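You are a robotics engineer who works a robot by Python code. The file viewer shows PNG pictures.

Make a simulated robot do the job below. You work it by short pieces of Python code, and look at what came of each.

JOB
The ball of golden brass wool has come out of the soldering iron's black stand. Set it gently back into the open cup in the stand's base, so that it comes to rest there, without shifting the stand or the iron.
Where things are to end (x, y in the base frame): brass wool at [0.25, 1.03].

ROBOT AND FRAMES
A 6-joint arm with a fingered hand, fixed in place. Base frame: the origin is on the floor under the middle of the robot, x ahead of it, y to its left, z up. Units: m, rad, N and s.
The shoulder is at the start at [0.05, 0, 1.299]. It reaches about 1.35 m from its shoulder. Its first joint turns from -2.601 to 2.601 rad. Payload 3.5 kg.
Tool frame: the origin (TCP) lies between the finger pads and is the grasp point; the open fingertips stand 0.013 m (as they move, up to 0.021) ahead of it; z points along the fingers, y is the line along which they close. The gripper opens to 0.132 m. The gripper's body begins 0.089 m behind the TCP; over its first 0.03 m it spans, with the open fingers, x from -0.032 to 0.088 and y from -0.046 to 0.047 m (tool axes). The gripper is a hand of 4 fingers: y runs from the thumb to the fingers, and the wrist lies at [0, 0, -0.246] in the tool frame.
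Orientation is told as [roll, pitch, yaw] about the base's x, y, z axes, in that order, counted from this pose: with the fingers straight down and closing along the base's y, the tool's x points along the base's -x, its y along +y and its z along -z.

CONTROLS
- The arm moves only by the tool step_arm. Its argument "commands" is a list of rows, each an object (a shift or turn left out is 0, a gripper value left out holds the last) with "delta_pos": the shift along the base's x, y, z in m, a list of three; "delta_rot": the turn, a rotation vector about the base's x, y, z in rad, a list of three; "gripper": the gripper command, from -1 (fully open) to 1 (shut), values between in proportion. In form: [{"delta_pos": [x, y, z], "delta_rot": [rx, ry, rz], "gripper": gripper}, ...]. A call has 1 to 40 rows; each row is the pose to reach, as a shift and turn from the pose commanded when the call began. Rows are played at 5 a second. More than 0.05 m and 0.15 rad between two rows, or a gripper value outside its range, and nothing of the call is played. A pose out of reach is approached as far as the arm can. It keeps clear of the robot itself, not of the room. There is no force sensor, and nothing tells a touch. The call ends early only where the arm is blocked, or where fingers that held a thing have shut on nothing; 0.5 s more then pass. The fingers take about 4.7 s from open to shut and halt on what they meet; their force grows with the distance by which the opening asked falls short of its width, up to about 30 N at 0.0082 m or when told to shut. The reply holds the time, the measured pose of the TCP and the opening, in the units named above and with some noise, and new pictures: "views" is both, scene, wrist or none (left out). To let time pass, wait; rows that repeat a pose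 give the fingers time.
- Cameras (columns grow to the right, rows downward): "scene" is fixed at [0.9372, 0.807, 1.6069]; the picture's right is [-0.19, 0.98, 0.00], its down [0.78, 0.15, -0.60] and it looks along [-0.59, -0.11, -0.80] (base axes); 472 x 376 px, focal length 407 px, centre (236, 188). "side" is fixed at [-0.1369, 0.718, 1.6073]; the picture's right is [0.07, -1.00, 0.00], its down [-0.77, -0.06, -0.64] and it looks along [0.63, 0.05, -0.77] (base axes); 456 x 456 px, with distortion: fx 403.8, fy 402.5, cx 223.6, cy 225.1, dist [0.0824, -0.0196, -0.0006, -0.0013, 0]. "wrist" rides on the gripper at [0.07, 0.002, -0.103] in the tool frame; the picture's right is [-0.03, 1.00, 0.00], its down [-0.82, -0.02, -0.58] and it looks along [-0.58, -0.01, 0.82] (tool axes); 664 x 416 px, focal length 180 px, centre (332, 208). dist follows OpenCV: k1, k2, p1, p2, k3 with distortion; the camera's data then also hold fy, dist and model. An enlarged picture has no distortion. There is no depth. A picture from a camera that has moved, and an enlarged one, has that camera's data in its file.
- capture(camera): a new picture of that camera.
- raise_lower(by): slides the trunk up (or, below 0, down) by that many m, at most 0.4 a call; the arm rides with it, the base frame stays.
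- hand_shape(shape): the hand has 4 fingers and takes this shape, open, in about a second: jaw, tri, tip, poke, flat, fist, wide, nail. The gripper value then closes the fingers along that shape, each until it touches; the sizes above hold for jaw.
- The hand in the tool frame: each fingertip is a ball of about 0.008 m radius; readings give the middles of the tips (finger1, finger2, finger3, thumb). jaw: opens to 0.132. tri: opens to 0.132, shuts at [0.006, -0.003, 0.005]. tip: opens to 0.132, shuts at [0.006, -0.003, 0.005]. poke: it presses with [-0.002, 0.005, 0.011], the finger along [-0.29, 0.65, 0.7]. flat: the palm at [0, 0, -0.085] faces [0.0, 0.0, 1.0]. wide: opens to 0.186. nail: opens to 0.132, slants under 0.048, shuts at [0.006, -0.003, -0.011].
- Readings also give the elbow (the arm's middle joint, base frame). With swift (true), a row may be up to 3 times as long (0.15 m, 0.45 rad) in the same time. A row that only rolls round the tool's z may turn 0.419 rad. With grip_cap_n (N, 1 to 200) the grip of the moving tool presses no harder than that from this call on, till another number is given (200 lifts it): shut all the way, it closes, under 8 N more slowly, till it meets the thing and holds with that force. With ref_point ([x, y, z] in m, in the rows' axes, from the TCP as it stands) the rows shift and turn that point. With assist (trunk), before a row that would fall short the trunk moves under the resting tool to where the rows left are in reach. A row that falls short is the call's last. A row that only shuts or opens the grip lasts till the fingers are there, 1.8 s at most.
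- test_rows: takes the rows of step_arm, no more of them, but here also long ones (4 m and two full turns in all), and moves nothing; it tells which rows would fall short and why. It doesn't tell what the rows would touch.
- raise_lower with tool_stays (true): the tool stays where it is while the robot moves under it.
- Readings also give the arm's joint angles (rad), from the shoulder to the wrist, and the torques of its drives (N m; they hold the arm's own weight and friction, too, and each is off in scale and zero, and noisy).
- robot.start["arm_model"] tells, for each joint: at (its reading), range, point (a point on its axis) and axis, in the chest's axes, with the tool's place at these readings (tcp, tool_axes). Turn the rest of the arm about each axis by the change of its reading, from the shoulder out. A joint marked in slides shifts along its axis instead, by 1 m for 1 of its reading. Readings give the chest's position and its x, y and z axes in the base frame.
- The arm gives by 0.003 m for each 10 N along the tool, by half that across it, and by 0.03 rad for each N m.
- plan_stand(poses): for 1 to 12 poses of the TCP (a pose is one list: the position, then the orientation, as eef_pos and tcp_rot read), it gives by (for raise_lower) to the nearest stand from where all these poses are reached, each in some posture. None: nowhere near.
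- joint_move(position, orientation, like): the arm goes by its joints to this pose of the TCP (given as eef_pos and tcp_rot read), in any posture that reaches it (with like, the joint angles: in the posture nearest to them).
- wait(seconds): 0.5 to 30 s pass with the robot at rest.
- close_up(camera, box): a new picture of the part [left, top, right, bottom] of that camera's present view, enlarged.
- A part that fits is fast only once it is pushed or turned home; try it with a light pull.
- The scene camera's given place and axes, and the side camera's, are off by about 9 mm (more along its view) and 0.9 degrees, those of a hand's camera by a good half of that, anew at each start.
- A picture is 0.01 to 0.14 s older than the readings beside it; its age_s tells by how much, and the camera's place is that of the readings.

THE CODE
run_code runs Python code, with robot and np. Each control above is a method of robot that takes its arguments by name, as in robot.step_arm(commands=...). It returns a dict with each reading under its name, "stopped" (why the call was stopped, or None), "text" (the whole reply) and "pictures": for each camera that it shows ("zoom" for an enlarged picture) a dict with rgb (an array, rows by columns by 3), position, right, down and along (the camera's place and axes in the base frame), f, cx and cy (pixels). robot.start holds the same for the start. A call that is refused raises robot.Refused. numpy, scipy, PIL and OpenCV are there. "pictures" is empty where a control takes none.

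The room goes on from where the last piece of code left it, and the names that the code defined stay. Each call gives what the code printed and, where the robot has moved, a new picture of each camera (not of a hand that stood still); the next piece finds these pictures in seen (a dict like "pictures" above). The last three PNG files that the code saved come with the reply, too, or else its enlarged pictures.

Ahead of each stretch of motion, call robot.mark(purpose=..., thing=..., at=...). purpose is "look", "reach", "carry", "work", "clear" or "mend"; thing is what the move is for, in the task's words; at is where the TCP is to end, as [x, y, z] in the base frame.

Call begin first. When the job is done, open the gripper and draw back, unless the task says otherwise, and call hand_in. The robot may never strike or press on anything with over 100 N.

Request:
begin()

```text
The code runs in /workdir/runs/start0.
time: 0.0
eef_pos: [0.5563, 0.3963, 1.0529]
tcp_rot: [0.001, 0.001, 0.001]
opening: 0.132
shape: jaw
fingertips: [[0.0173, 0.0747, 0.0051], [-0.0178, 0.0746, 0.0055], [-0.0184, -0.0739, 0.0056], [0.0182, -0.0743, 0.0054]]
joint angles: [-0.663, 0.0, 0.086, 0.077, 0.0, -1.571, -0.908]
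joint torques: [0.06, 0.03, -0.02, 0.19, 0.0, -0.04, 0.0]
elbow: [0.4744, 0.3369, 1.2973]
trunk travel left (down, up): [-0.964, 0.006]
chest position: [-0.0002, 0.0003, 1.2988]
chest axes: [[1.0, 0.0, 0.0], [0.0, 1.0, 0.0], [0.0, 0.0, 1.0]]
at 0 s; pictures: scene, wrist, side
```

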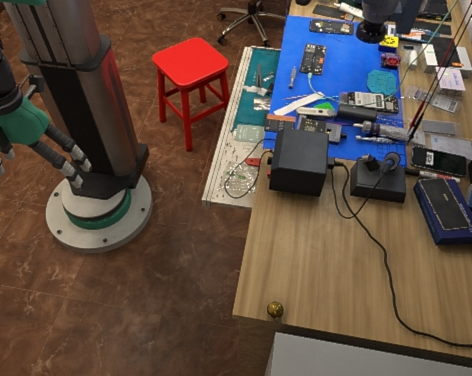

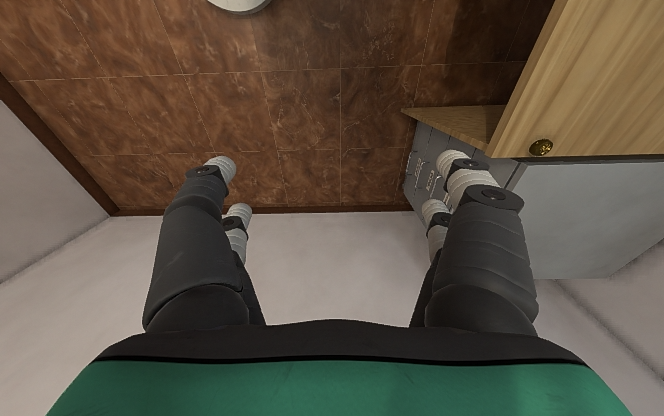

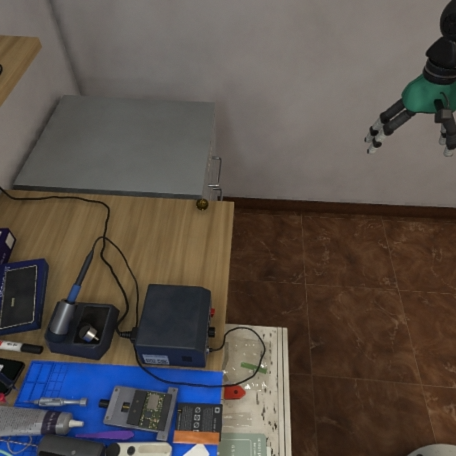

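```python
from PIL import Image
print(robot.start.keys())
print(robot.start['arm_model'])
for k,v in robot.start['pictures'].items():
    print(k,{a:b for a,b in v.items() if a!='rgb'})
Z={}
def cu(name,cam,box):
    r=robot.close_up(camera=cam,box=box)
    p=r['pictures']['zoom']; Z[name]=p
    Image.fromarray(p['rgb']).save(name+'.png')
    print(name,p['rgb'].shape,{a:b for a,b in p.items() if a!='rgb'})
    return p
cu('sc_stand','scene',[335,135,425,215])
cu('si_stand','side',[35,275,130,370])
cu('sc_ball','scene',[245,285,305,335])
```

```text
dict_keys(['stopped', 'text', 'time', 'eef_pos', 'tcp_rot', 'opening', 'shape', 'fingertips', 'joint angles', 'joint torques', 'elbow', 'trunk travel left (down, up)', 'chest position', 'chest axes', 'pictures', 'arm_model'])
{'at': [-0.66392, 0.00017, 0.08587, 0.07645, -0.00017, -1.5708, -0.90687], 'range': [[-2.56563, 2.56563], [0.0, 0.0], [0.0, 0.31416], [0.0, 0.31416], [-2.86234, 2.86234], [-2.00713, 2.00713], [-3.00197, 3.00197]], 'point': [[0.05, 0.0, -0.11], [0.05, 0.0, 0.0], [0.4012, 0.2748, 0.0], [0.4771, 0.3342, 0.0], [0.4771, 0.3342, 0.0], [0.5559, 0.3958, 0.0], [0.5559, 0.3958, -0.065]], 'axis': [[0.0, 0.0, -1.0], [0.0, 0.0, 0.0], [0.7876, 0.6162, 0.0], [0.7876, 0.6162, 0.0], [0.7876, 0.6162, 0.0], [0.6162, -0.7876, 0.0001], [0.0, -0.0001, -1.0]], 'slides': [False, False, True, True, False, False, False], 'tcp': [0.5559, 0.3958, -0.2463], 'tool_axes': [[-1.0, 0.0, 0.0], [0.0, 1.0, -0.0001], [0.0, -0.0001, -1.0]]}
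scene {'position': array([0.9372, 0.807 , 1.6069]), 'right': array([-0.1905,  0.9817,  0.    ]), 'down': array([ 0.7848,  0.1523, -0.6008]), 'along': array([-0.5898, -0.1145, -0.7994]), 'f': 406.6, 'cx': 236.0, 'cy': 188.0, 'age_s': 0.083}
wrist {'position': array([0.487 , 0.3976, 1.157 ]), 'right': array([ 2.710e-02,  9.997e-01, -4.000e-04]), 'down': array([ 0.8159, -0.0219,  0.5778]), 'along': array([ 0.5775, -0.016 , -0.8162]), 'f': 180.3, 'cx': 332.0, 'cy': 208.0, 'age_s': 0.105}
side {'position': array([-0.1369,  0.718 ,  1.6073]), 'right': array([ 0.0727, -0.9974,  0.    ]), 'down': array([-0.7701, -0.0561, -0.6354]), 'along': array([ 0.6337,  0.0462, -0.7722]), 'f': 403.8, 'cx': 223.6, 'cy': 225.1, 'fy': 402.5, 'dist': array([ 0.0824, -0.0196, -0.0006, -0.0013,  0.    ]), 'model': 'radial', 'age_s': 0.083}
sc_stand (376, 472, 3) {'position': array([0.9372, 0.807 , 1.6069]), 'right': array([-0.1905,  0.9817,  0.    ]), 'down': array([ 0.7848,  0.1523, -0.6008]), 'along': array([-0.5898, -0.1145, -0.7994]), 'f': 1910.9, 'cx': -440.8, 'cy': 249.1, 'age_s': 0.083}
si_stand (456, 456, 3) {'position': array([-0.1369,  0.718 ,  1.6073]), 'right': array([ 0.0727, -0.9974,  0.    ]), 'down': array([-0.7701, -0.0561, -0.6354]), 'along': array([ 0.6337,  0.0462, -0.7722]), 'f': 1955.4, 'cx': 899.2, 'cy': -238.5, 'age_s': 0.083}
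sc_ball (376, 472, 3) {'position': array([0.9372, 0.807 , 1.6069]), 'right': array([-0.1905,  0.9817,  0.    ]), 'down': array([ 0.7848,  0.1523, -0.6008]), 'along': array([-0.5898, -0.1145, -0.7994]), 'f': 3057.5, 'cx': -57.3, 'cy': -729.4, 'age_s': 0.083}
at 0 s; pictures: sc_stand.png, si_stand.png, sc_ball.png
```

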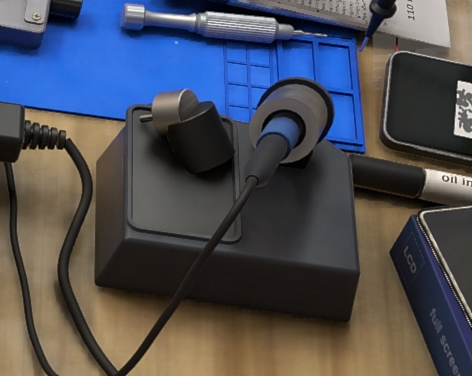

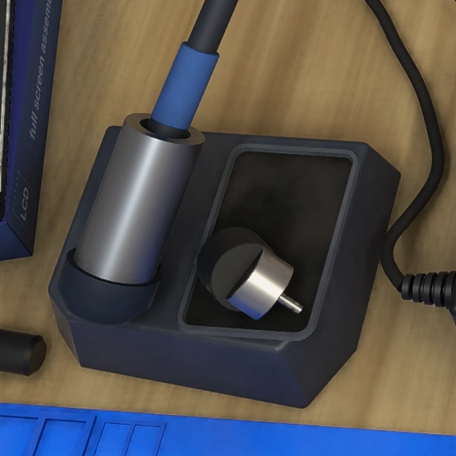

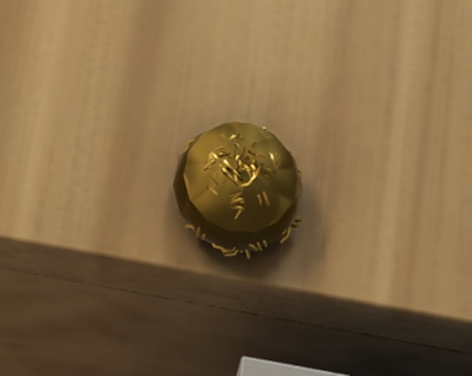

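```python
cu('si_ball','side',[182,184,222,224])
cu('si_cup','side',[65,295,125,355])
cu('sc_cup','scene',[345,145,405,195])
```

```text
si_ball (456, 456, 3) {'position': array([-0.1369,  0.718 ,  1.6073]), 'right': array([ 0.0727, -0.9974,  0.    ]), 'down': array([-0.7701, -0.0561, -0.6354]), 'along': array([ 0.6337,  0.0462, -0.7722]), 'f': 4598.1, 'cx': 473.7, 'cy': 468.7, 'age_s': 0.083}
si_cup (456, 456, 3) {'position': array([-0.1369,  0.718 ,  1.6073]), 'right': array([ 0.0727, -0.9974,  0.    ]), 'down': array([-0.7701, -0.0561, -0.6354]), 'along': array([ 0.6337,  0.0462, -0.7722]), 'f': 3090.2, 'cx': 1197.8, 'cy': -529.3, 'age_s': 0.083}
sc_cup (376, 472, 3) {'position': array([0.9372, 0.807 , 1.6069]), 'right': array([-0.1905,  0.9817,  0.    ]), 'down': array([ 0.7848,  0.1523, -0.6008]), 'along': array([-0.5898, -0.1145, -0.7994]), 'f': 3057.5, 'cx': -809.3, 'cy': 323.4, 'age_s': 0.083}
at 0 s; pictures: si_ball.png, si_cup.png, sc_cup.png
```

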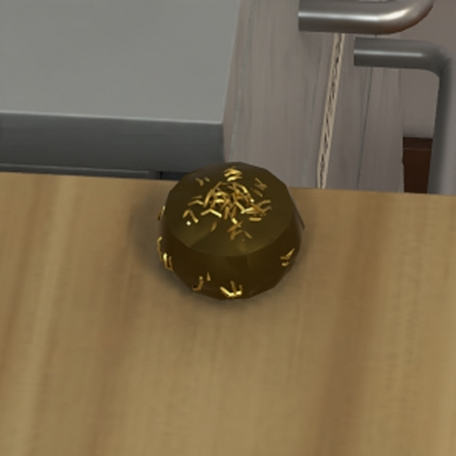

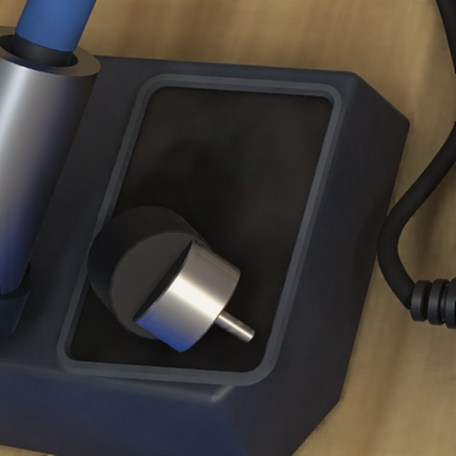

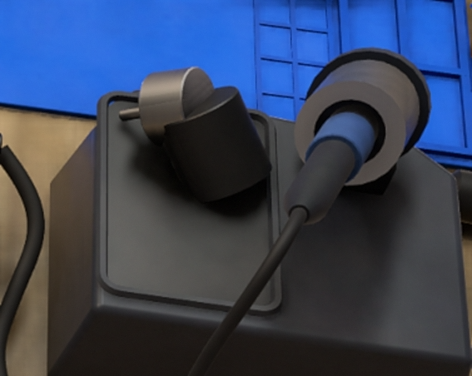

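```python
def ray(p,u,v):
    if 'dist' in p and p['dist'] is not None:
        import cv2
        K=np.array([[p['f'],0,p['cx']],[0,p.get('fy',p['f']),p['cy']],[0,0,1]])
        x,y=cv2.undistortPoints(np.array([[[u,v]]],float),K,np.array(p['dist']))[0,0]
    else:
        x=(u-p['cx'])/p['f'];y=(v-p['cy'])/p['f']
    d=p['along']+x*p['right']+y*p['down']
    return np.array(p['position']),d/np.linalg.norm(d)
def tri(*rs):
    A=np.zeros((3,3));b=np.zeros(3)
    for o,d in rs:
        M=np.eye(3)-np.outer(d,d);A+=M;b+=M@o
    x=np.linalg.solve(A,b)
    return x,[float(np.linalg.norm(np.cross(x-o,d))) for o,d in rs]
def atz(r,z):
    o,d=r;return o+d*(z-o[2])/d[2]
def proj(p,X):
    d=np.array(X)-p['position'];z=d@p['along']
    return np.array([p['cx']+p['f']*(d@p['right'])/z,p['cy']+p['f']*(d@p['down'])/z])
np.set_printoptions(precision=4,suppress=True)
print('ball',tri(ray(Z['sc_ball'],238,188),ray(Z['si_ball'],231,230)))
print('balltop',tri(ray(Z['sc_ball'],236,165),ray(Z['si_ball'],228,200)))
prs={'rim far(+x) -y':((105,286),(338,91)),'rim +x +y':((279,308),(150,80)),'rim -x -y':((102,97),(267,378)),'rim -x +y':((270,118),(62,367)),
'pin tip':((122,115),(250,336)),'base +x -y top':((97,305),(355,75))}
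for k,(a,b) in prs.items(): print(k,tri(ray(Z['sc_cup'],*a),ray(Z['si_cup'],*b)))
S=robot.start['pictures']
print('wrist ball',tri(ray(S['wrist'],540.5,147),ray(Z['sc_ball'],238,188),ray(Z['si_ball'],231,230)))
print('table corner',tri(ray(S['scene'],233,315),ray(S['side'],234.5,202)))
cu('si_iron','side',[40,220,150,330])
cu('sc_wide','scene',[225,110,472,376])
cu('wr_ball','wrist',[480,110,600,185])
```

```text
ball (array([0.6196, 0.831 , 0.7726]), [0.0018783731084706786, 0.0018783731084708014])
balltop (array([0.6179, 0.8302, 0.7852]), [0.0027693559142841356, 0.002769355914283949])
rim far(+x) -y (array([0.2717, 0.9912, 0.8057]), [0.004886070266717554, 0.0048860702667173316])
rim +x +y (array([0.2707, 1.0467, 0.8064]), [0.004148160997550746, 0.0041481609975508055])
rim -x -y (array([0.1861, 0.9894, 0.8041]), [0.004918520079482499, 0.004918520079481975])
rim -x +y (array([0.1849, 1.0461, 0.8043]), [0.004423240968197561, 0.004423240968197576])
pin tip (array([0.1961, 0.9958, 0.8074]), [0.005131365039944277, 0.005131365039944002])
base +x -y top (array([0.2784, 0.9889, 0.8033]), [0.00447804666399264, 0.004478046663992575])
wrist ball (array([0.6169, 0.8315, 0.7733]), [0.0038940681141239083, 0.003743980668468034, 0.0018836974228926442])
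table corner (array([0.6436, 0.7437, 0.7626]), [0.00013577673067988655, 0.00013577673067972196])
si_iron (456, 456, 3) {'position': array([-0.1369,  0.718 ,  1.6073]), 'right': array([ 0.0727, -0.9974,  0.    ]), 'down': array([-0.7701, -0.0561, -0.6354]), 'along': array([ 0.6337,  0.0462, -0.7722]), 'f': 1681.2, 'cx': 755.4, 'cy': 21.0, 'age_s': 0.083}
sc_wide (376, 472, 3) {'position': array([0.9372, 0.807 , 1.6069]), 'right': array([-0.1905,  0.9817,  0.    ]), 'down': array([ 0.7848,  0.1523, -0.6008]), 'along': array([-0.5898, -0.1145, -0.7994]), 'f': 574.7, 'cx': 138.4, 'cy': 110.3, 'age_s': 0.083}
wr_ball (416, 664, 3) {'position': array([0.487 , 0.3976, 1.157 ]), 'right': array([ 0.0271,  0.9997, -0.0004]), 'down': array([ 0.8159, -0.0219,  0.5778]), 'along': array([ 0.5775, -0.016 , -0.8162]), 'f': 997.6, 'cx': -818.9, 'cy': 542.8, 'age_s': 0.105}
at 0 s; pictures: si_iron.png, sc_wide.png, wr_ball.png
```

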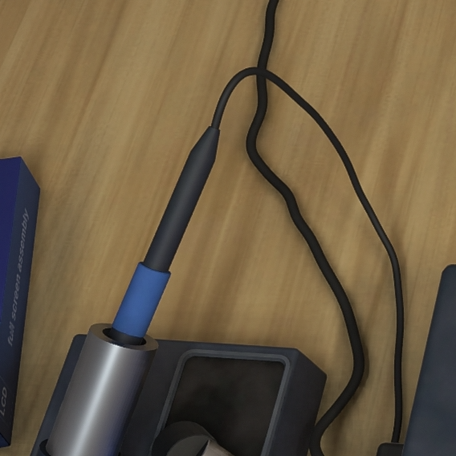

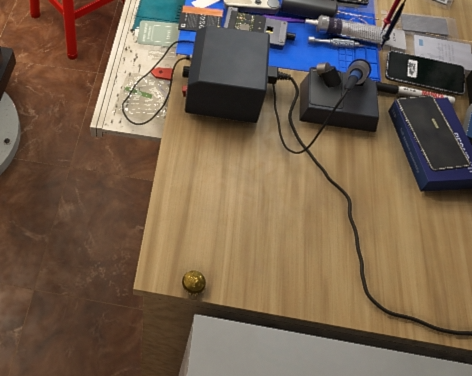

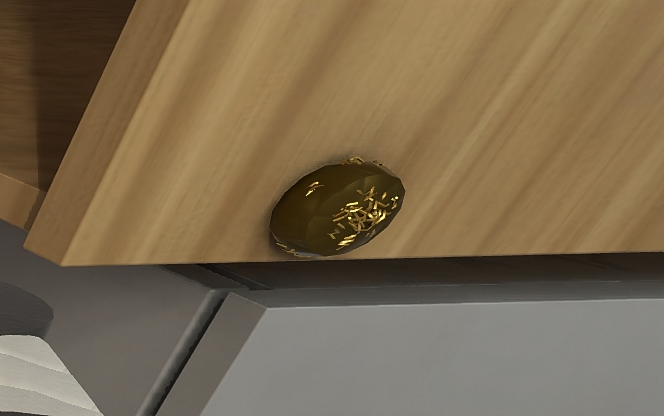

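```python
cu('sc_iron','scene',[325,140,425,230])
cu('sc_cup2','scene',[352,150,392,190])
cu('si_cup2','side',[70,298,120,348])
for n in ['sc_cup2','si_cup2']:
    a=Z[n]['rgb'].astype(float)/255
    Image.fromarray((np.clip(a*2.2,0,1)**0.7*255).astype(np.uint8)).resize((a.shape[1]*2,a.shape[0]*2),Image.BICUBIC).save(n+'.png')
```

```text
sc_iron (376, 472, 3) {'position': array([0.9372, 0.807 , 1.6069]), 'right': array([-0.1905,  0.9817,  0.    ]), 'down': array([ 0.7848,  0.1523, -0.6008]), 'along': array([-0.5898, -0.1145, -0.7994]), 'f': 1698.6, 'cx': -344.7, 'cy': 200.5, 'age_s': 0.083}
sc_cup2 (376, 472, 3) {'position': array([0.9372, 0.807 , 1.6069]), 'right': array([-0.1905,  0.9817,  0.    ]), 'down': array([ 0.7848,  0.1523, -0.6008]), 'along': array([-0.5898, -0.1145, -0.7994]), 'f': 3821.8, 'cx': -1042.4, 'cy': 357.2, 'age_s': 0.083}
si_cup2 (456, 456, 3) {'position': array([-0.1369,  0.718 ,  1.6073]), 'right': array([ 0.0727, -0.9974,  0.    ]), 'down': array([-0.7701, -0.0561, -0.6354]), 'along': array([ 0.6337,  0.0462, -0.7722]), 'f': 3705.2, 'cx': 1391.2, 'cy': -661.9, 'age_s': 0.083}
at 0 s; pictures: sc_iron.png, sc_cup2.png, si_cup2.png
```

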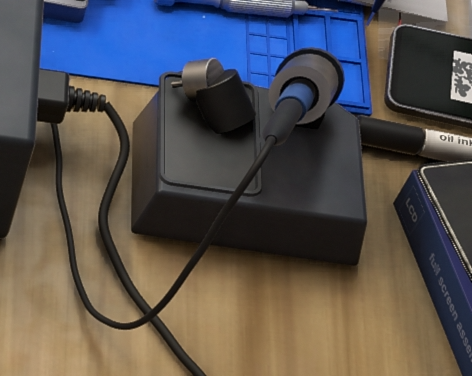

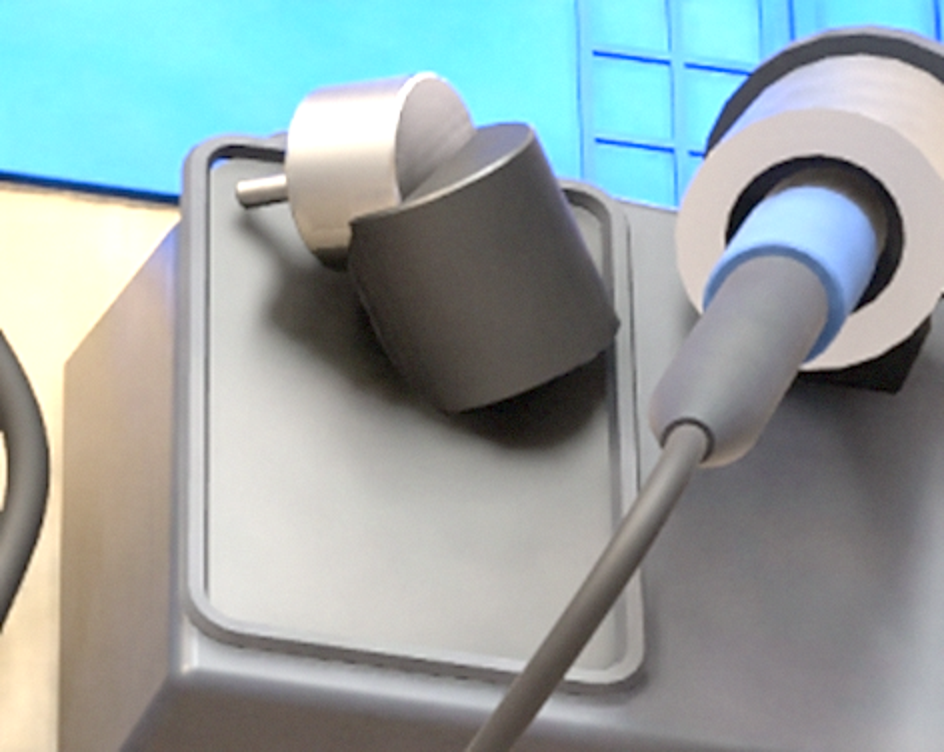

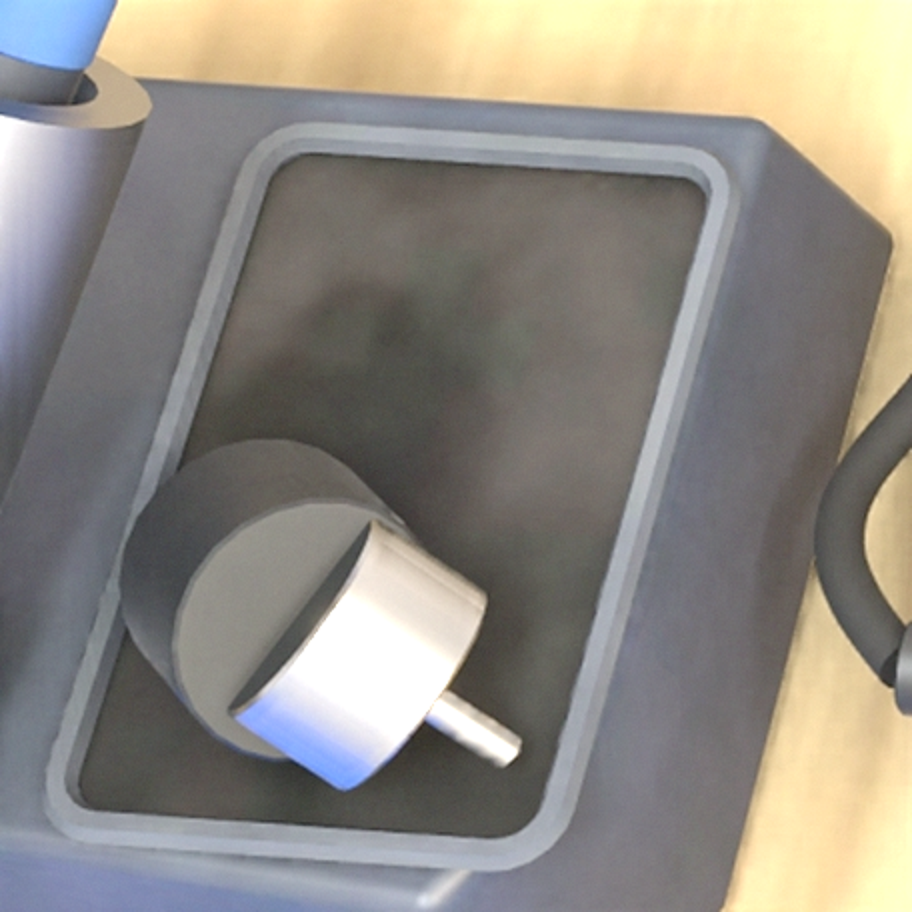

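```python
print('iron end',tri(ray(Z['sc_iron'],272,139),ray(Z['si_iron'],214,129)))
print('blue top',tri(ray(Z['sc_iron'],291,108),ray(Z['si_iron'],153,268)))
print('holder mouth',tri(ray(Z['sc_iron'],299,94),ray(Z['si_iron'],124,336)))
print('base corner +x -y bottom',tri(ray(Z['sc_iron'],132,232),ray(Z['si_iron'],326,375)))
print('post top face centre',tri(ray(Z['sc_cup2'],442/2,172/2),ray(Z['si_cup2'],295/2,630/2)))
print('metal cyl back face',tri(ray(Z['sc_cup2'],437/2,150/2),ray(Z['si_cup2'],300/2,615/2)))
for uv in [(455,412),(615,335),(535,385)]:
    print('post foot',atz(ray(Z['sc_cup2'],uv[0]/2,uv[1]/2),0.805),atz(ray(Z['sc_cup2'],uv[0]/2,uv[1]/2),0.815))
for uv in [(265,438),(350,475),(125,560)]:
    print('post side',atz(ray(Z['si_cup2'],uv[0]/2,uv[1]/2),0.805),atz(ray(Z['si_cup2'],uv[0]/2,uv[1]/2),0.815),atz(ray(Z['si_cup2'],uv[0]/2,uv[1]/2),0.825))
# cord: epipolar matches
sc=[(272,139),(250,175),(225,215),(200,255),(175,290),(150,316),(125,326),(100,318),(80,290),(68,240),(58,180),(55,125)]
si=np.array([(214,129),(222,100),(235,78),(255,70),(280,80),(310,108),(340,150),(365,205),(390,250),(399,300),(399,370),(397,440)],float)
sid=np.concatenate([np.linspace(si[i],si[i+1],20) for i in range(len(si)-1)])
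for a in sc:
    r=ray(Z['sc_iron'],*a); out=[]
    for b in sid:
        r2=ray(Z['si_iron'],*b); n=np.cross(r[1],r2[1]); n/=np.linalg.norm(n)
        out.append((r2[0]-r[0])@n)
    out=np.array(out); 
    if a==sc[0]: off=out[0]; print('off',off)
    i=np.argmin(abs(out-off)); print(a,sid[i],tri(r,ray(Z['si_iron'],*sid[i]))[0])
# station top corners
print('station',tri(ray(S['scene'],270,168),ray(S['side'],210,290)),tri(ray(S['scene'],326,174),ray(S['side'],149,284)))
print(robot.plan_stand(poses=[[0.618,0.831,0.78,0,0,0],[0.25,1.025,0.825,0,0,0]]))
```

```text
iron end (array([0.3329, 1.0186, 0.9252]), [0.004215798220676628, 0.004215798220676544])
blue top (array([0.2741, 1.0418, 0.8868]), [0.004837631607367871, 0.004837631607367963])
holder mouth (array([0.2456, 1.0526, 0.8685]), [0.005005709731439476, 0.0050057097314394295])
base corner +x -y bottom (array([0.2836, 0.9817, 0.766 ]), [0.0046284626550147125, 0.004628462655014333])
post top face centre (array([0.2017, 1.0183, 0.8234]), [0.004878827423991557, 0.004878827423991547])
metal cyl back face (array([0.2017, 1.0166, 0.8275]), [0.0049136571910638836, 0.004913657191063753])
post foot [0.2299 1.0196 0.805 ] [0.2387 1.017  0.815 ]
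post foot [0.2119 1.0411 0.805 ] [0.221  1.0382 0.815 ]
post foot [0.223  1.0303 0.805 ] [0.2319 1.0275 0.815 ]
post side [0.2332 1.041  0.805 ] [0.2286 1.037  0.815 ] [0.224  1.0329 0.825 ]
post side [0.2293 1.0297 0.805 ] [0.2248 1.0259 0.815 ] [0.2202 1.022  0.825 ]
post side [0.217  1.0528 0.805 ] [0.2126 1.0486 0.815 ] [0.2082 1.0444 0.825 ]
off -0.008431596441353158
(272, 139) [214. 129.] [0.3329 1.0186 0.9252]
(250, 175) [255.  70.] [0.3655 1.0049 0.9326]
(225, 215) [281.5789  81.4737] [0.3756 0.9985 0.9105]
(200, 255) [306.8421 105.0526] [0.3819 0.9928 0.8821]
(175, 290) [328.9474 134.5263] [0.3847 0.9874 0.8518]
(150, 316) [349.2105 170.2632] [0.3825 0.9813 0.8211]
(125, 326) [367.6316 209.7368] [0.3736 0.9733 0.795 ]
(100, 318) [387.3684 245.2632] [0.3603 0.9618 0.7797]
(80, 290) [399. 300.] [0.3331 0.9518 0.7661]
(68, 240) [398.8947 373.6842] [0.2914 0.9443 0.7581]
(58, 180) [397. 440.] [0.2497 0.9355 0.7633]
(55, 125) [397. 440.] [0.2342 0.9265 0.797 ]
station (array([0.303 , 0.7735, 0.8499]), [0.005742474699059538, 0.005742474699059426]) (array([0.3029, 0.9051, 0.8587]), [0.004381746220846323, 0.004381746220846395])
{'stopped': None, 'text': 'by: None', 'by': None, 'pictures': {}}
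at 0 s; pictures: scene, wrist, side
```

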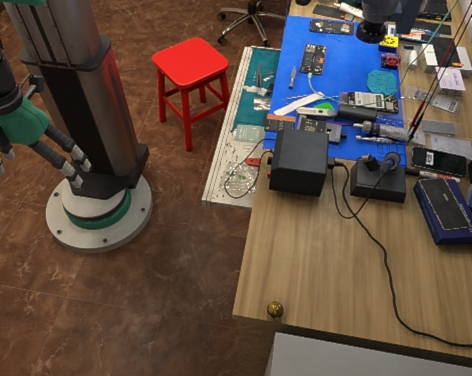

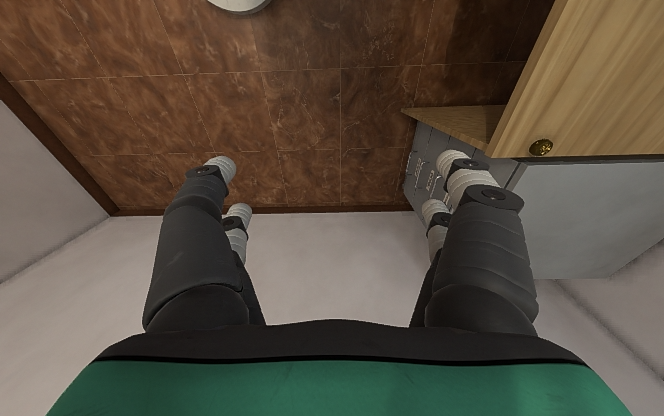

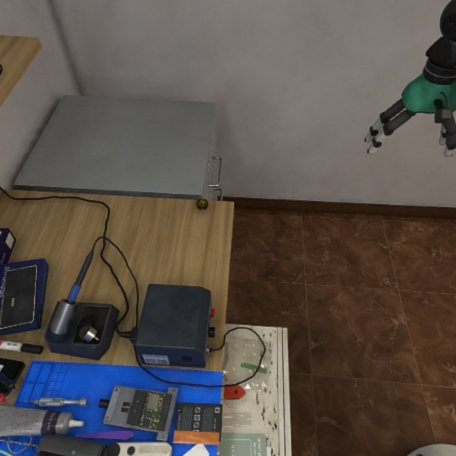

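```python
print(robot.plan_stand(poses=[[0.618,0.831,0.78,0,0,0]])['text'])
print(robot.plan_stand(poses=[[0.25,1.025,0.825,0,0,0]])['text'])
print(robot.plan_stand(poses=[[0.25,1.025,0.825,0.6,0,0]])['text'])
for dz in [0.01,0.02,0.03,0.04,0.06]:
    print(dz,robot.plan_stand(poses=[[0.618,0.831,0.78,0,0,0],[0.618,0.831,0.78+dz,0,0,0]])['text'])
r=robot.test_rows(commands=[{'delta_pos':[0,0,-0.01*i]} for i in range(1,15)])
print(r)
r=robot.test_rows(commands=[{'delta_pos':[0,0.03*i,-0.02*i]} for i in range(1,11)])
print(r)
```

```text
by: None
by: None
by: None
0.01 by: None
0.02 by: None
0.03 by: None
0.04 by: None
0.06 by: None
{'stopped': None, 'text': "would fall short: row 1, 2, 3, 4, 5, 6, 7, 8, 9, 10, 11, 12, 13, 14 (row 1: the arm can't take that pose from this posture; short by 0.01 m and 0.0 rad; no clear posture reaches the last pose from here; with assist the robot looks for a place from which the rows are in reach)\nfingertips at the last pose, as now bent (base frame): [[0.538, 0.47, 0.908], [0.574, 0.47, 0.908], [0.574, 0.322, 0.908], [0.538, 0.322, 0.908]]", 'would fall short': "row 1, 2, 3, 4, 5, 6, 7, 8, 9, 10, 11, 12, 13, 14 (row 1: the arm can't take that pose from this posture; short by 0.01 m and 0.0 rad; no clear posture reaches the last pose from here; with assist the robot looks for a place from which the rows are in reach)", 'fingertips at the last pose, as now bent (base frame)': [[0.538, 0.47, 0.908], [0.574, 0.47, 0.908], [0.574, 0.322, 0.908], [0.538, 0.322, 0.908]], 'pictures': {}}
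{'stopped': None, 'text': "would fall short: row 1, 2, 3, 4, 5, 6, 7, 8, 9, 10 (row 1: the arm can't take that pose from this posture; short by 0.035 m and 0.0 rad; the last pose is in reach with the trunk moved by -0.2 m; with assist the robot looks for a place from which the rows are in reach)\nfingertips at the last pose, as now bent (base frame): [[0.538, 0.77, 0.848], [0.574, 0.77, 0.848], [0.574, 0.622, 0.848], [0.538, 0.622, 0.848]]", 'would fall short': "row 1, 2, 3, 4, 5, 6, 7, 8, 9, 10 (row 1: the arm can't take that pose from this posture; short by 0.035 m and 0.0 rad; the last pose is in reach with the trunk moved by -0.2 m; with assist the robot looks for a place from which the rows are in reach)", 'fingertips at the last pose, as now bent (base frame)': [[0.538, 0.77, 0.848], [0.574, 0.77, 0.848], [0.574, 0.622, 0.848], [0.538, 0.622, 0.848]], 'pictures': {}}
at 0 s; pictures: scene, wrist, side
```

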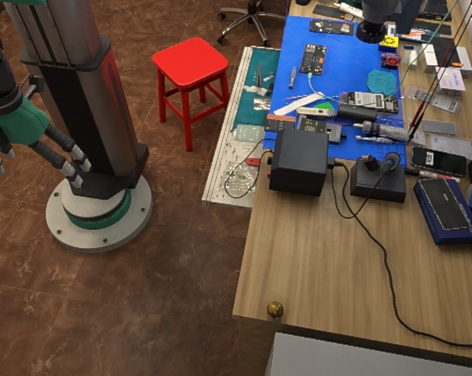

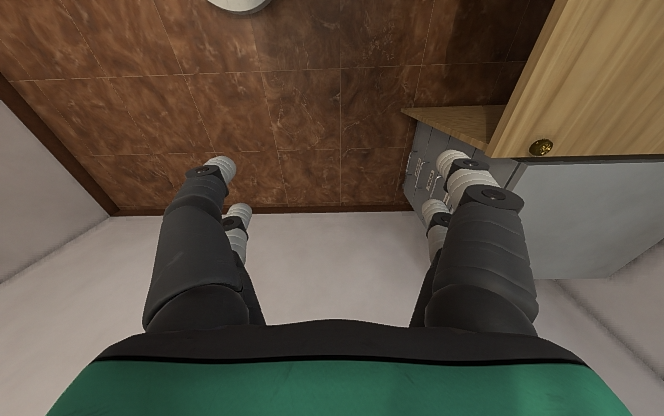

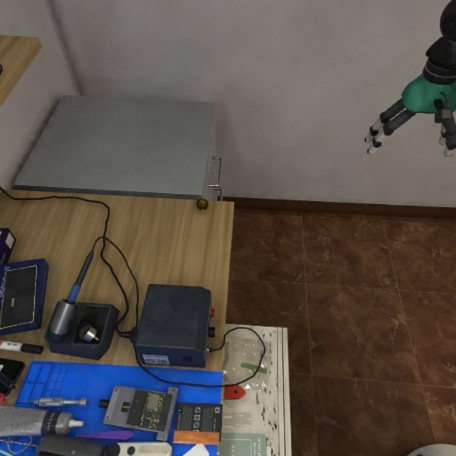

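```python
cu('si_hand','side',[350,60,456,166])
cu('sc_hand','scene',[0,90,125,190])
r=robot.capture(camera='wrist'); W0=r
Image.fromarray(r['pictures']['wrist']['rgb']).resize((1328,832),Image.BICUBIC).save('w0.png')
print(r['text'])
```

```text
si_hand (456, 456, 3) {'position': array([-0.1369,  0.718 ,  1.6073]), 'right': array([ 0.0727, -0.9974,  0.    ]), 'down': array([-0.7701, -0.0561, -0.6354]), 'along': array([ 0.6337,  0.0462, -0.7722]), 'f': 1760.0, 'cx': -537.6, 'cy': 707.9, 'age_s': 0.083}
sc_hand (376, 472, 3) {'position': array([0.9372, 0.807 , 1.6069]), 'right': array([-0.1905,  0.9817,  0.    ]), 'down': array([ 0.7848,  0.1523, -0.6008]), 'along': array([-0.5898, -0.1145, -0.7994]), 'f': 1528.7, 'cx': 887.4, 'cy': 368.5, 'age_s': 0.083}
taken
at 0 s; pictures: si_hand.png, sc_hand.png, w0.png
```

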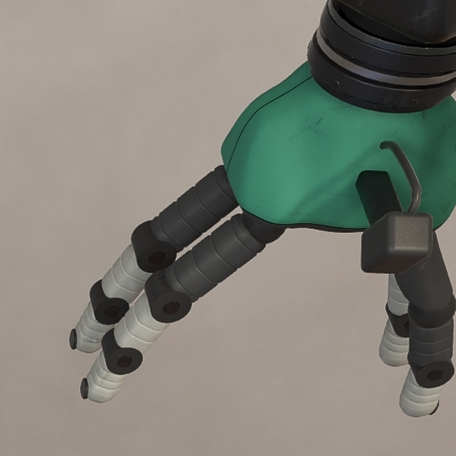

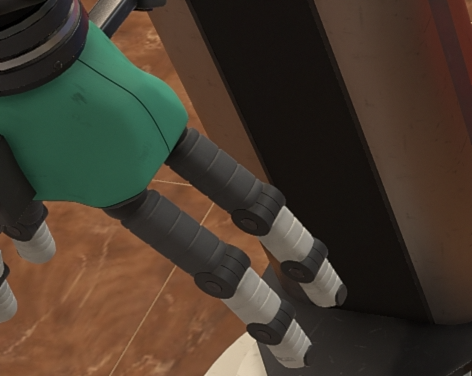

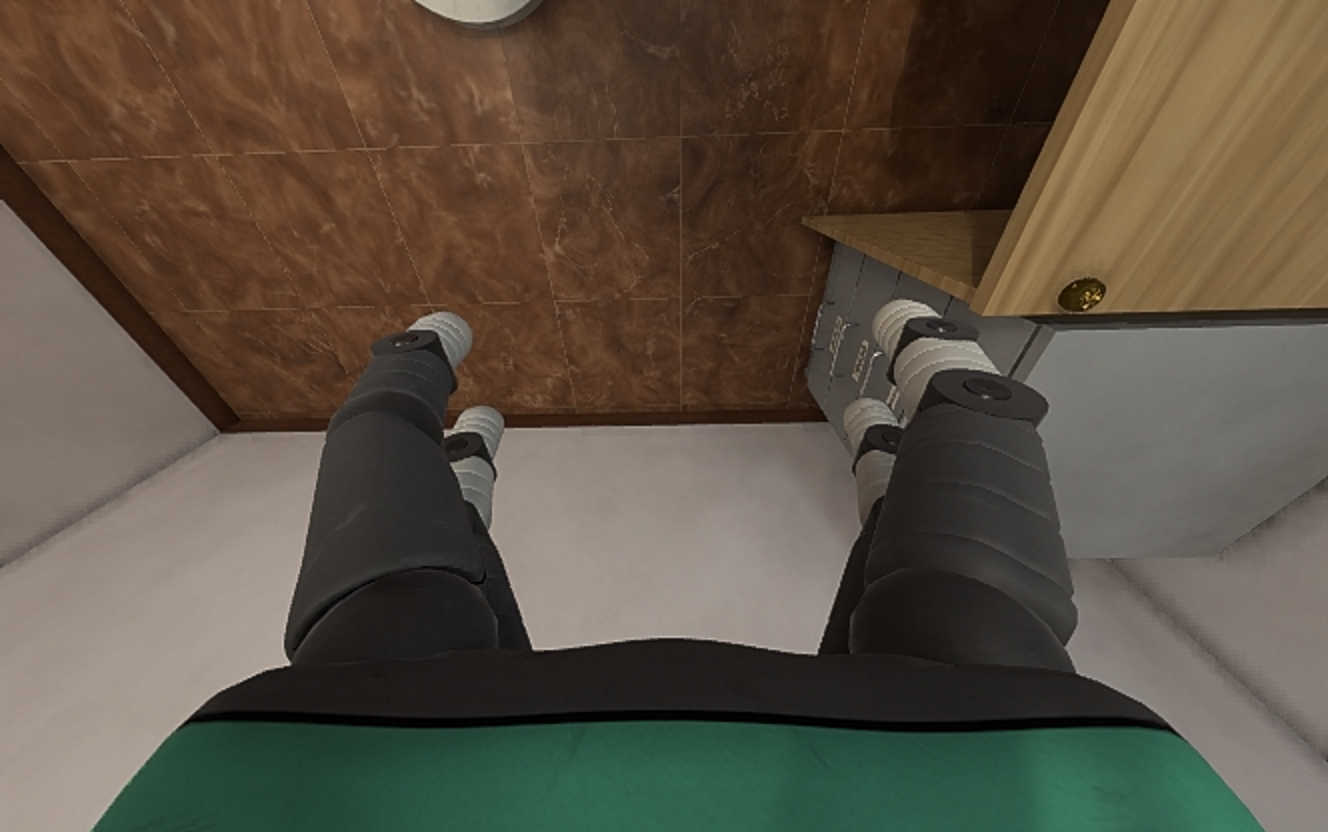

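```python
from scipy.spatial.transform import Rotation as Rot
R0=np.diag([-1.,1,-1])
def Rtool(rpy): return Rot.from_euler('xyz',rpy).as_matrix()@R0
def tips(r): return np.array(r['eef_pos'])+np.array(r['fingertips'])@Rtool(r['tcp_rot']).T
T0=tips(robot.start);print(T0)
for t in T0: print(proj(Z['si_hand'],t),proj(Z['sc_hand'],t),2*proj(W0['pictures']['wrist'],t))
robot.mark(purpose='reach',thing='brass wool',at=[0.618,0.831,0.776])
r=robot.hand_shape(shape='tip');print(r['text']);last=r
```

```text
[[0.5389 0.471  1.0479]
 [0.574  0.4709 1.0475]
 [0.5748 0.3224 1.0472]
 [0.5382 0.322  1.0474]]
[ 75.1066 394.5118] [348.3148 309.2992] [892.8982 347.8105]
[ 64.5168 348.603 ] [317.9007 368.2931] [861.1161 431.8825]
[370.2273 362.1269] [ 19.9524 321.6272] [478.6536 441.0212]
[390.8053 411.1819] [ 58.71   263.0691] [441.4834 356.299 ]
time: 0.9
eef_pos: [0.5563, 0.3963, 1.0529]
tcp_rot: [0.001, 0.001, 0.001]
opening: 0.132
shape: tip
fingertips: [[0.0173, 0.0747, 0.0051], [-0.0178, 0.0746, 0.0055], [-0.0184, -0.0739, 0.0056], [0.0182, -0.0743, 0.0054]]
joint angles: [-0.663, 0.0, 0.086, 0.077, 0.0, -1.571, -0.908]
joint torques: [0.05, 0.03, -0.01, 0.18, 0.0, -0.04, -0.01]
elbow: [0.4744, 0.3369, 1.2973]
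trunk travel left (down, up): [-0.964, 0.006]
chest position: [-0.0002, 0.0003, 1.2988]
chest axes: [[1.0, 0.0, 0.0], [0.0, 1.0, 0.0], [0.0, 0.0, 1.0]]
at 1 s; pictures: scene, wrist, side
```

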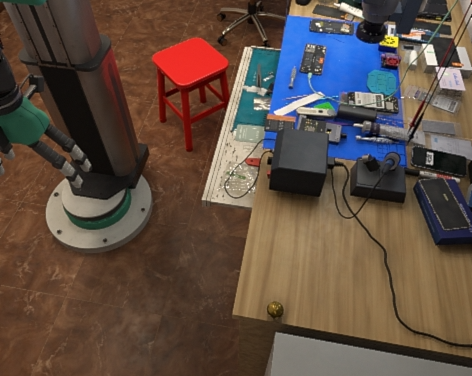

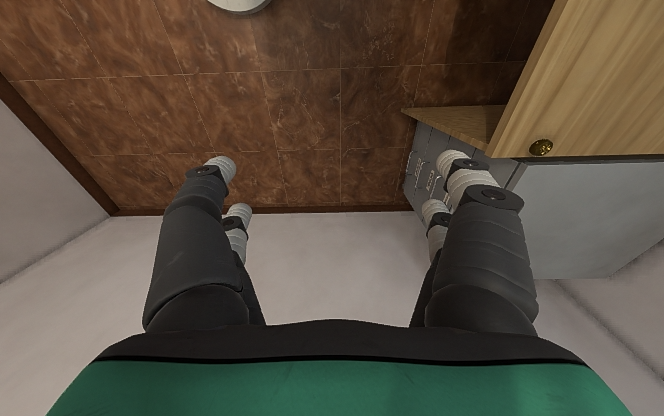

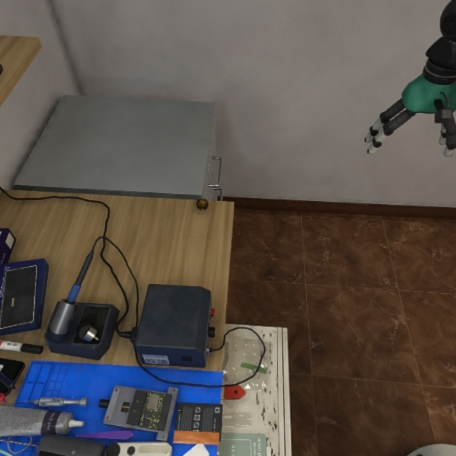

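```python
def sm(t): return t*t*(3-2*t)
n=12
rows=[{'delta_pos':[0.018*sm((i+1)/n),0.16*sm((i+1)/n),0],'gripper':-1+1.0*(i+1)/n} for i in range(n)]
print(robot.test_rows(commands=rows)['text'])
r=robot.step_arm(commands=rows);print(r['text']);last=r
cu('si_hand1','side',[270,50,410,190])
cu('sc_hand1','scene',[70,70,230,200]);H1=r
```

```text
every row is in reach
fingertips at the last pose, as now bent (base frame): [[0.556, 0.63, 1.048], [0.592, 0.63, 1.048], [0.592, 0.482, 1.048], [0.556, 0.482, 1.048]]
time: 3.8
eef_pos: [0.5737, 0.5571, 1.0525]
tcp_rot: [0.001, 0.001, 0.001]
opening: 0.0581
shape: tip
fingertips: [[0.0177, 0.0342, 0.0053], [-0.0182, 0.034, 0.0051], [-0.0182, -0.0346, 0.0045], [0.0174, -0.0391, 0.0053]]
joint angles: [-0.815, 0.0, 0.147, 0.138, 0.0, -1.571, -0.756]
joint torques: [0.65, 0.02, -0.3, -0.53, 0.05, 0.02, -0.05]
elbow: [0.5056, 0.4858, 1.2985]
joints allow a turn about the tool's z of: [3.665, -2.094]
trunk travel left (down, up): [-0.964, 0.006]
chest position: [-0.0001, 0.0004, 1.2988]
chest axes: [[1.0, 0.0, -0.0001], [0.0, 1.0, 0.0], [0.0001, 0.0, 1.0]]
si_hand1 (456, 456, 3) {'position': array([-0.1369,  0.718 ,  1.6073]), 'right': array([ 0.0727, -0.9974,  0.    ]), 'down': array([-0.7701, -0.0561, -0.6354]), 'along': array([ 0.6337,  0.0462, -0.7722]), 'f': 1331.3, 'cx': -150.3, 'cy': 570.1, 'age_s': 0.084}
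sc_hand1 (376, 472, 3) {'position': array([0.9372, 0.807 , 1.6069]), 'right': array([-0.1905,  0.9817,  0.    ]), 'down': array([ 0.7848,  0.1523, -0.6008]), 'along': array([-0.5898, -0.1145, -0.7994]), 'f': 1175.9, 'cx': 484.7, 'cy': 341.3, 'age_s': 0.084}
at 4 s; pictures: scene, wrist, side, si_hand1.png, sc_hand1.png
```

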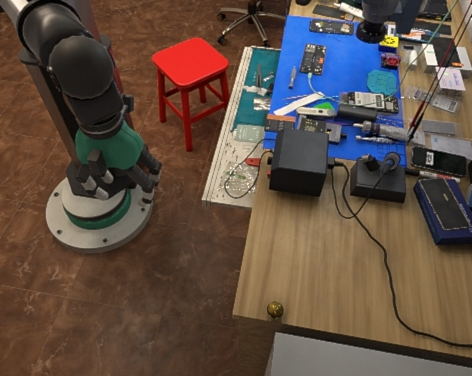

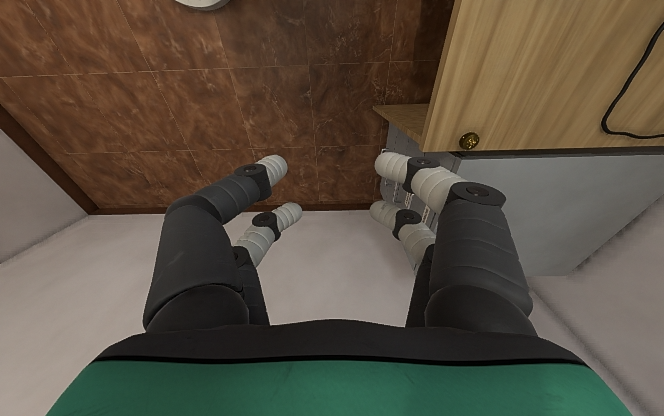

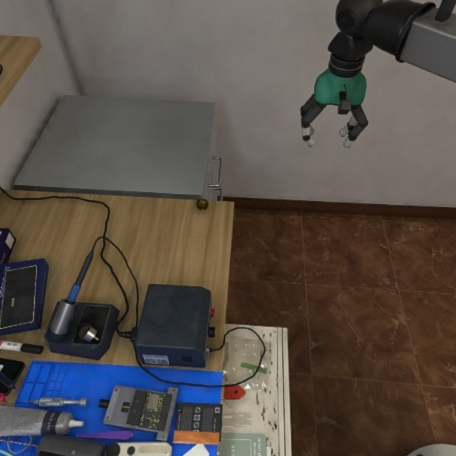

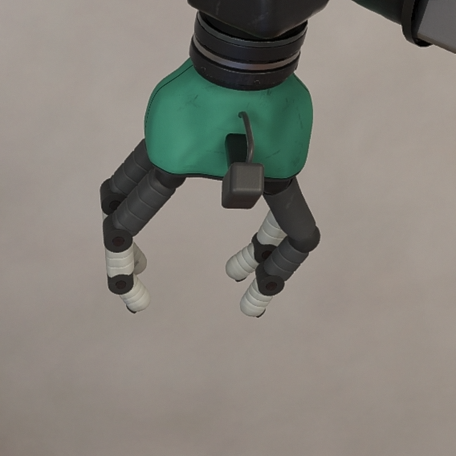

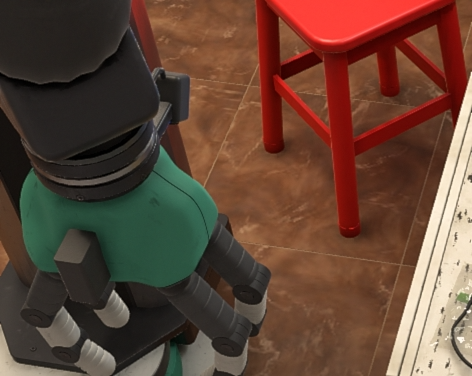

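```python
import cv2
def show(name,pts=[],scale=2,gain=1.0,gamma=1.0,lines=[],circ=[],out=None):
    a=Z[name]['rgb'].astype(float)/255
    a=(np.clip(a*gain,0,1)**gamma*255).astype(np.uint8)
    a=cv2.resize(a,None,fx=scale,fy=scale,interpolation=cv2.INTER_CUBIC)
    for q in pts: cv2.drawMarker(a,(int(round(q[0]*scale)),int(round(q[1]*scale))),(255,0,0),cv2.MARKER_CROSS,12,1)
    for L in lines: cv2.polylines(a,[np.round(np.array(L)*scale).astype(np.int32)],False,(0,255,0),1,cv2.LINE_AA)
    for q,rr in circ: cv2.circle(a,(int(round(q[0]*scale)),int(round(q[1]*scale))),int(round(rr*scale)),(255,0,0),1,cv2.LINE_AA)
    Image.fromarray(a).save((out or name)+'.png')
def cu(name,cam,box):
    r=robot.close_up(camera=cam,box=box)
    p=r['pictures']['zoom']; p['cam']=cam; p['pose']=(np.array(last['eef_pos']),Rtool(last['tcp_rot'])); Z[name]=p
    return p
for k in Z: Z[k]['cam']={'sc':'scene','si':'side','wr':'wrist'}[k[:2]]
cu('si_f1','side',[292,85,372,165]);cu('sc_f1','scene',[72,140,172,220]);cu('wr_f1','wrist',[230,125,510,300])
T1=tips(H1)
for n in ['si_f1','sc_f1','wr_f1']:
    show(n,[proj(Z[n],t) for t in T1]); print(n,[2*proj(Z[n],t) for t in T1],Z[n]['f'])
```

```text
si_f1 [array([170.5912, 681.9466]), array([160.9598, 560.3197]), array([523.564, 574.312]), array([567.3999, 699.4927])] 2320.0
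sc_f1 [array([780.6031, 474.1595]), array([716.9679, 633.5532]), array([349.0218, 571.6389]), array([399.1323, 415.2156])] 1910.9
wr_f1 [array([733.0918, 225.1232]), array([700.6556, 432.1954]), array([277.2002, 443.3076]), array([203.3677, 240.2449])] 427.5
at 4 s; pictures: si_f1.png, sc_f1.png, wr_f1.png
```

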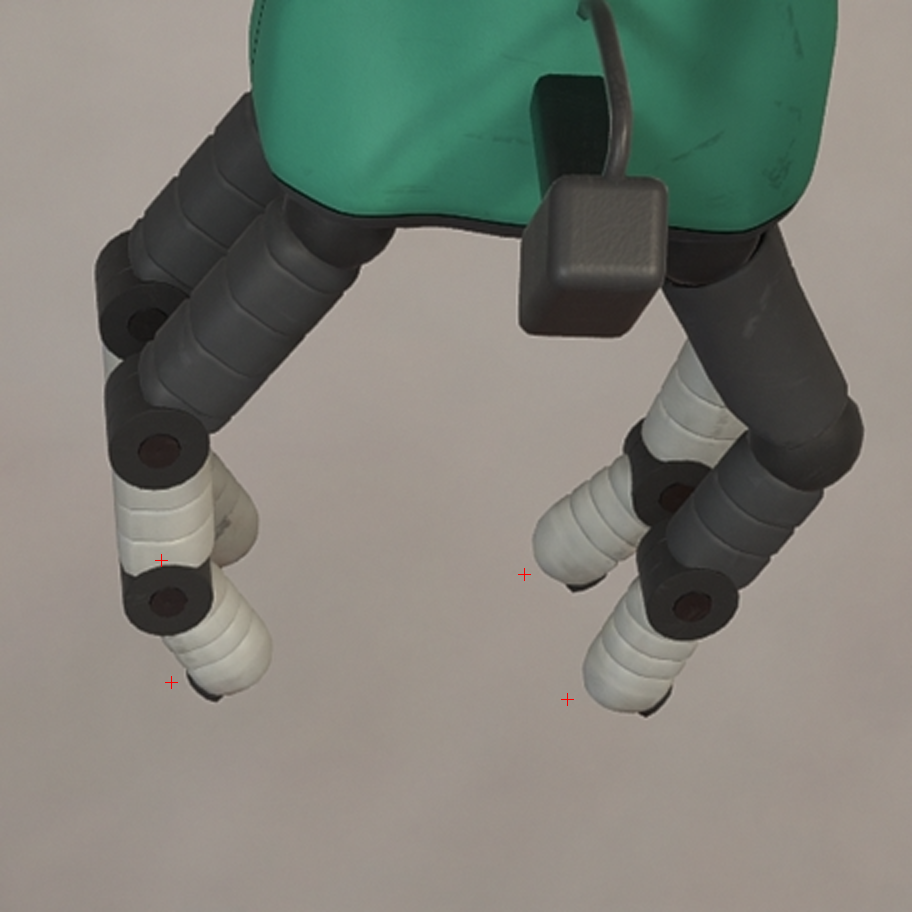

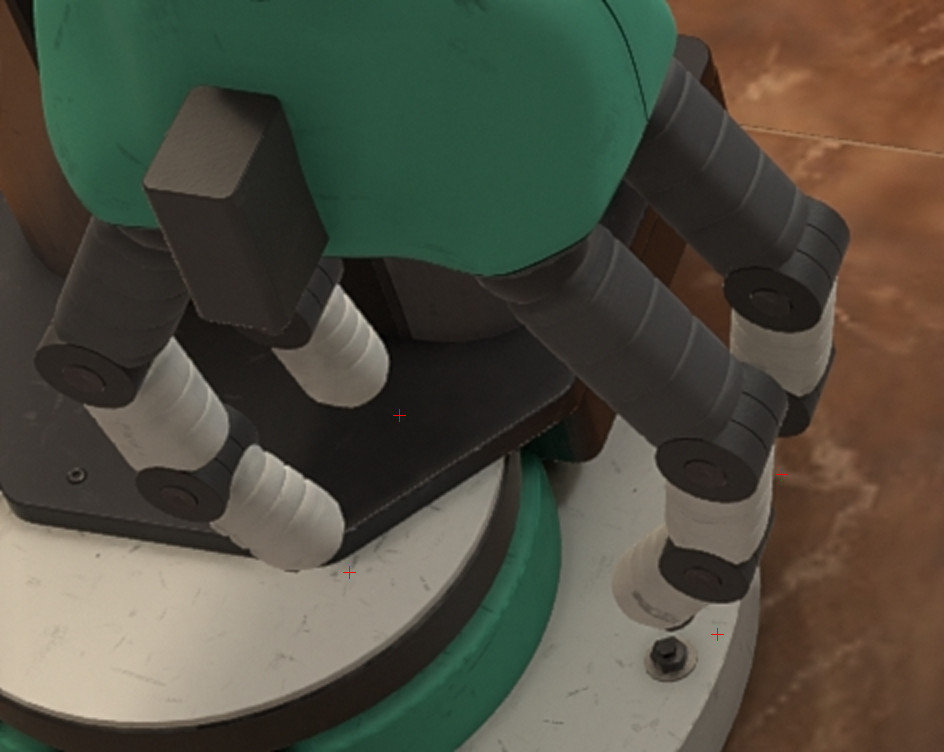

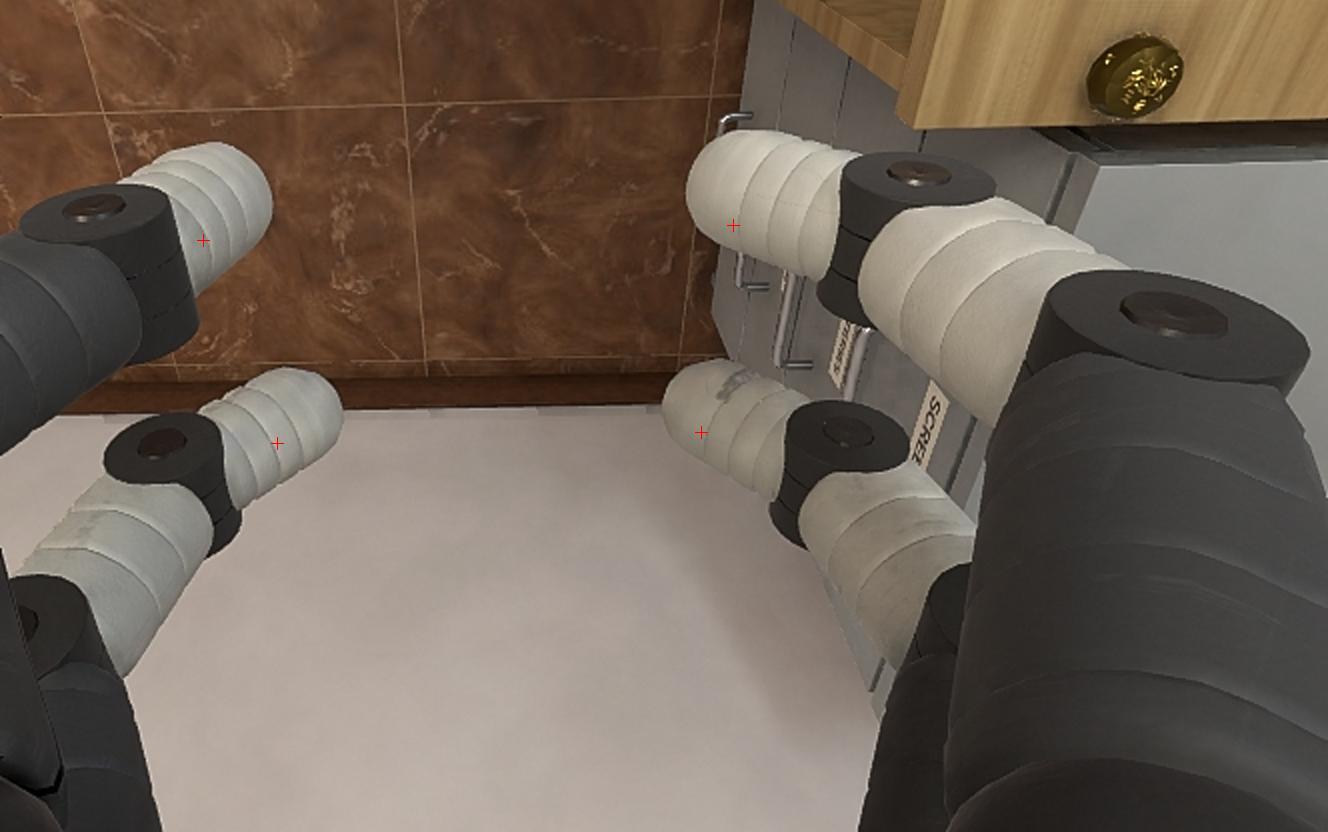

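```python
cu('sc_c','scene',[220,285,320,365]);cu('si_c','side',[180,165,250,235]);cu('wr_c','wrist',[400,110,500,173])
for n in ['sc_c','si_c','wr_c']: show(n)
```

```text
at 4 s; pictures: sc_c.png, si_c.png, wr_c.png
```

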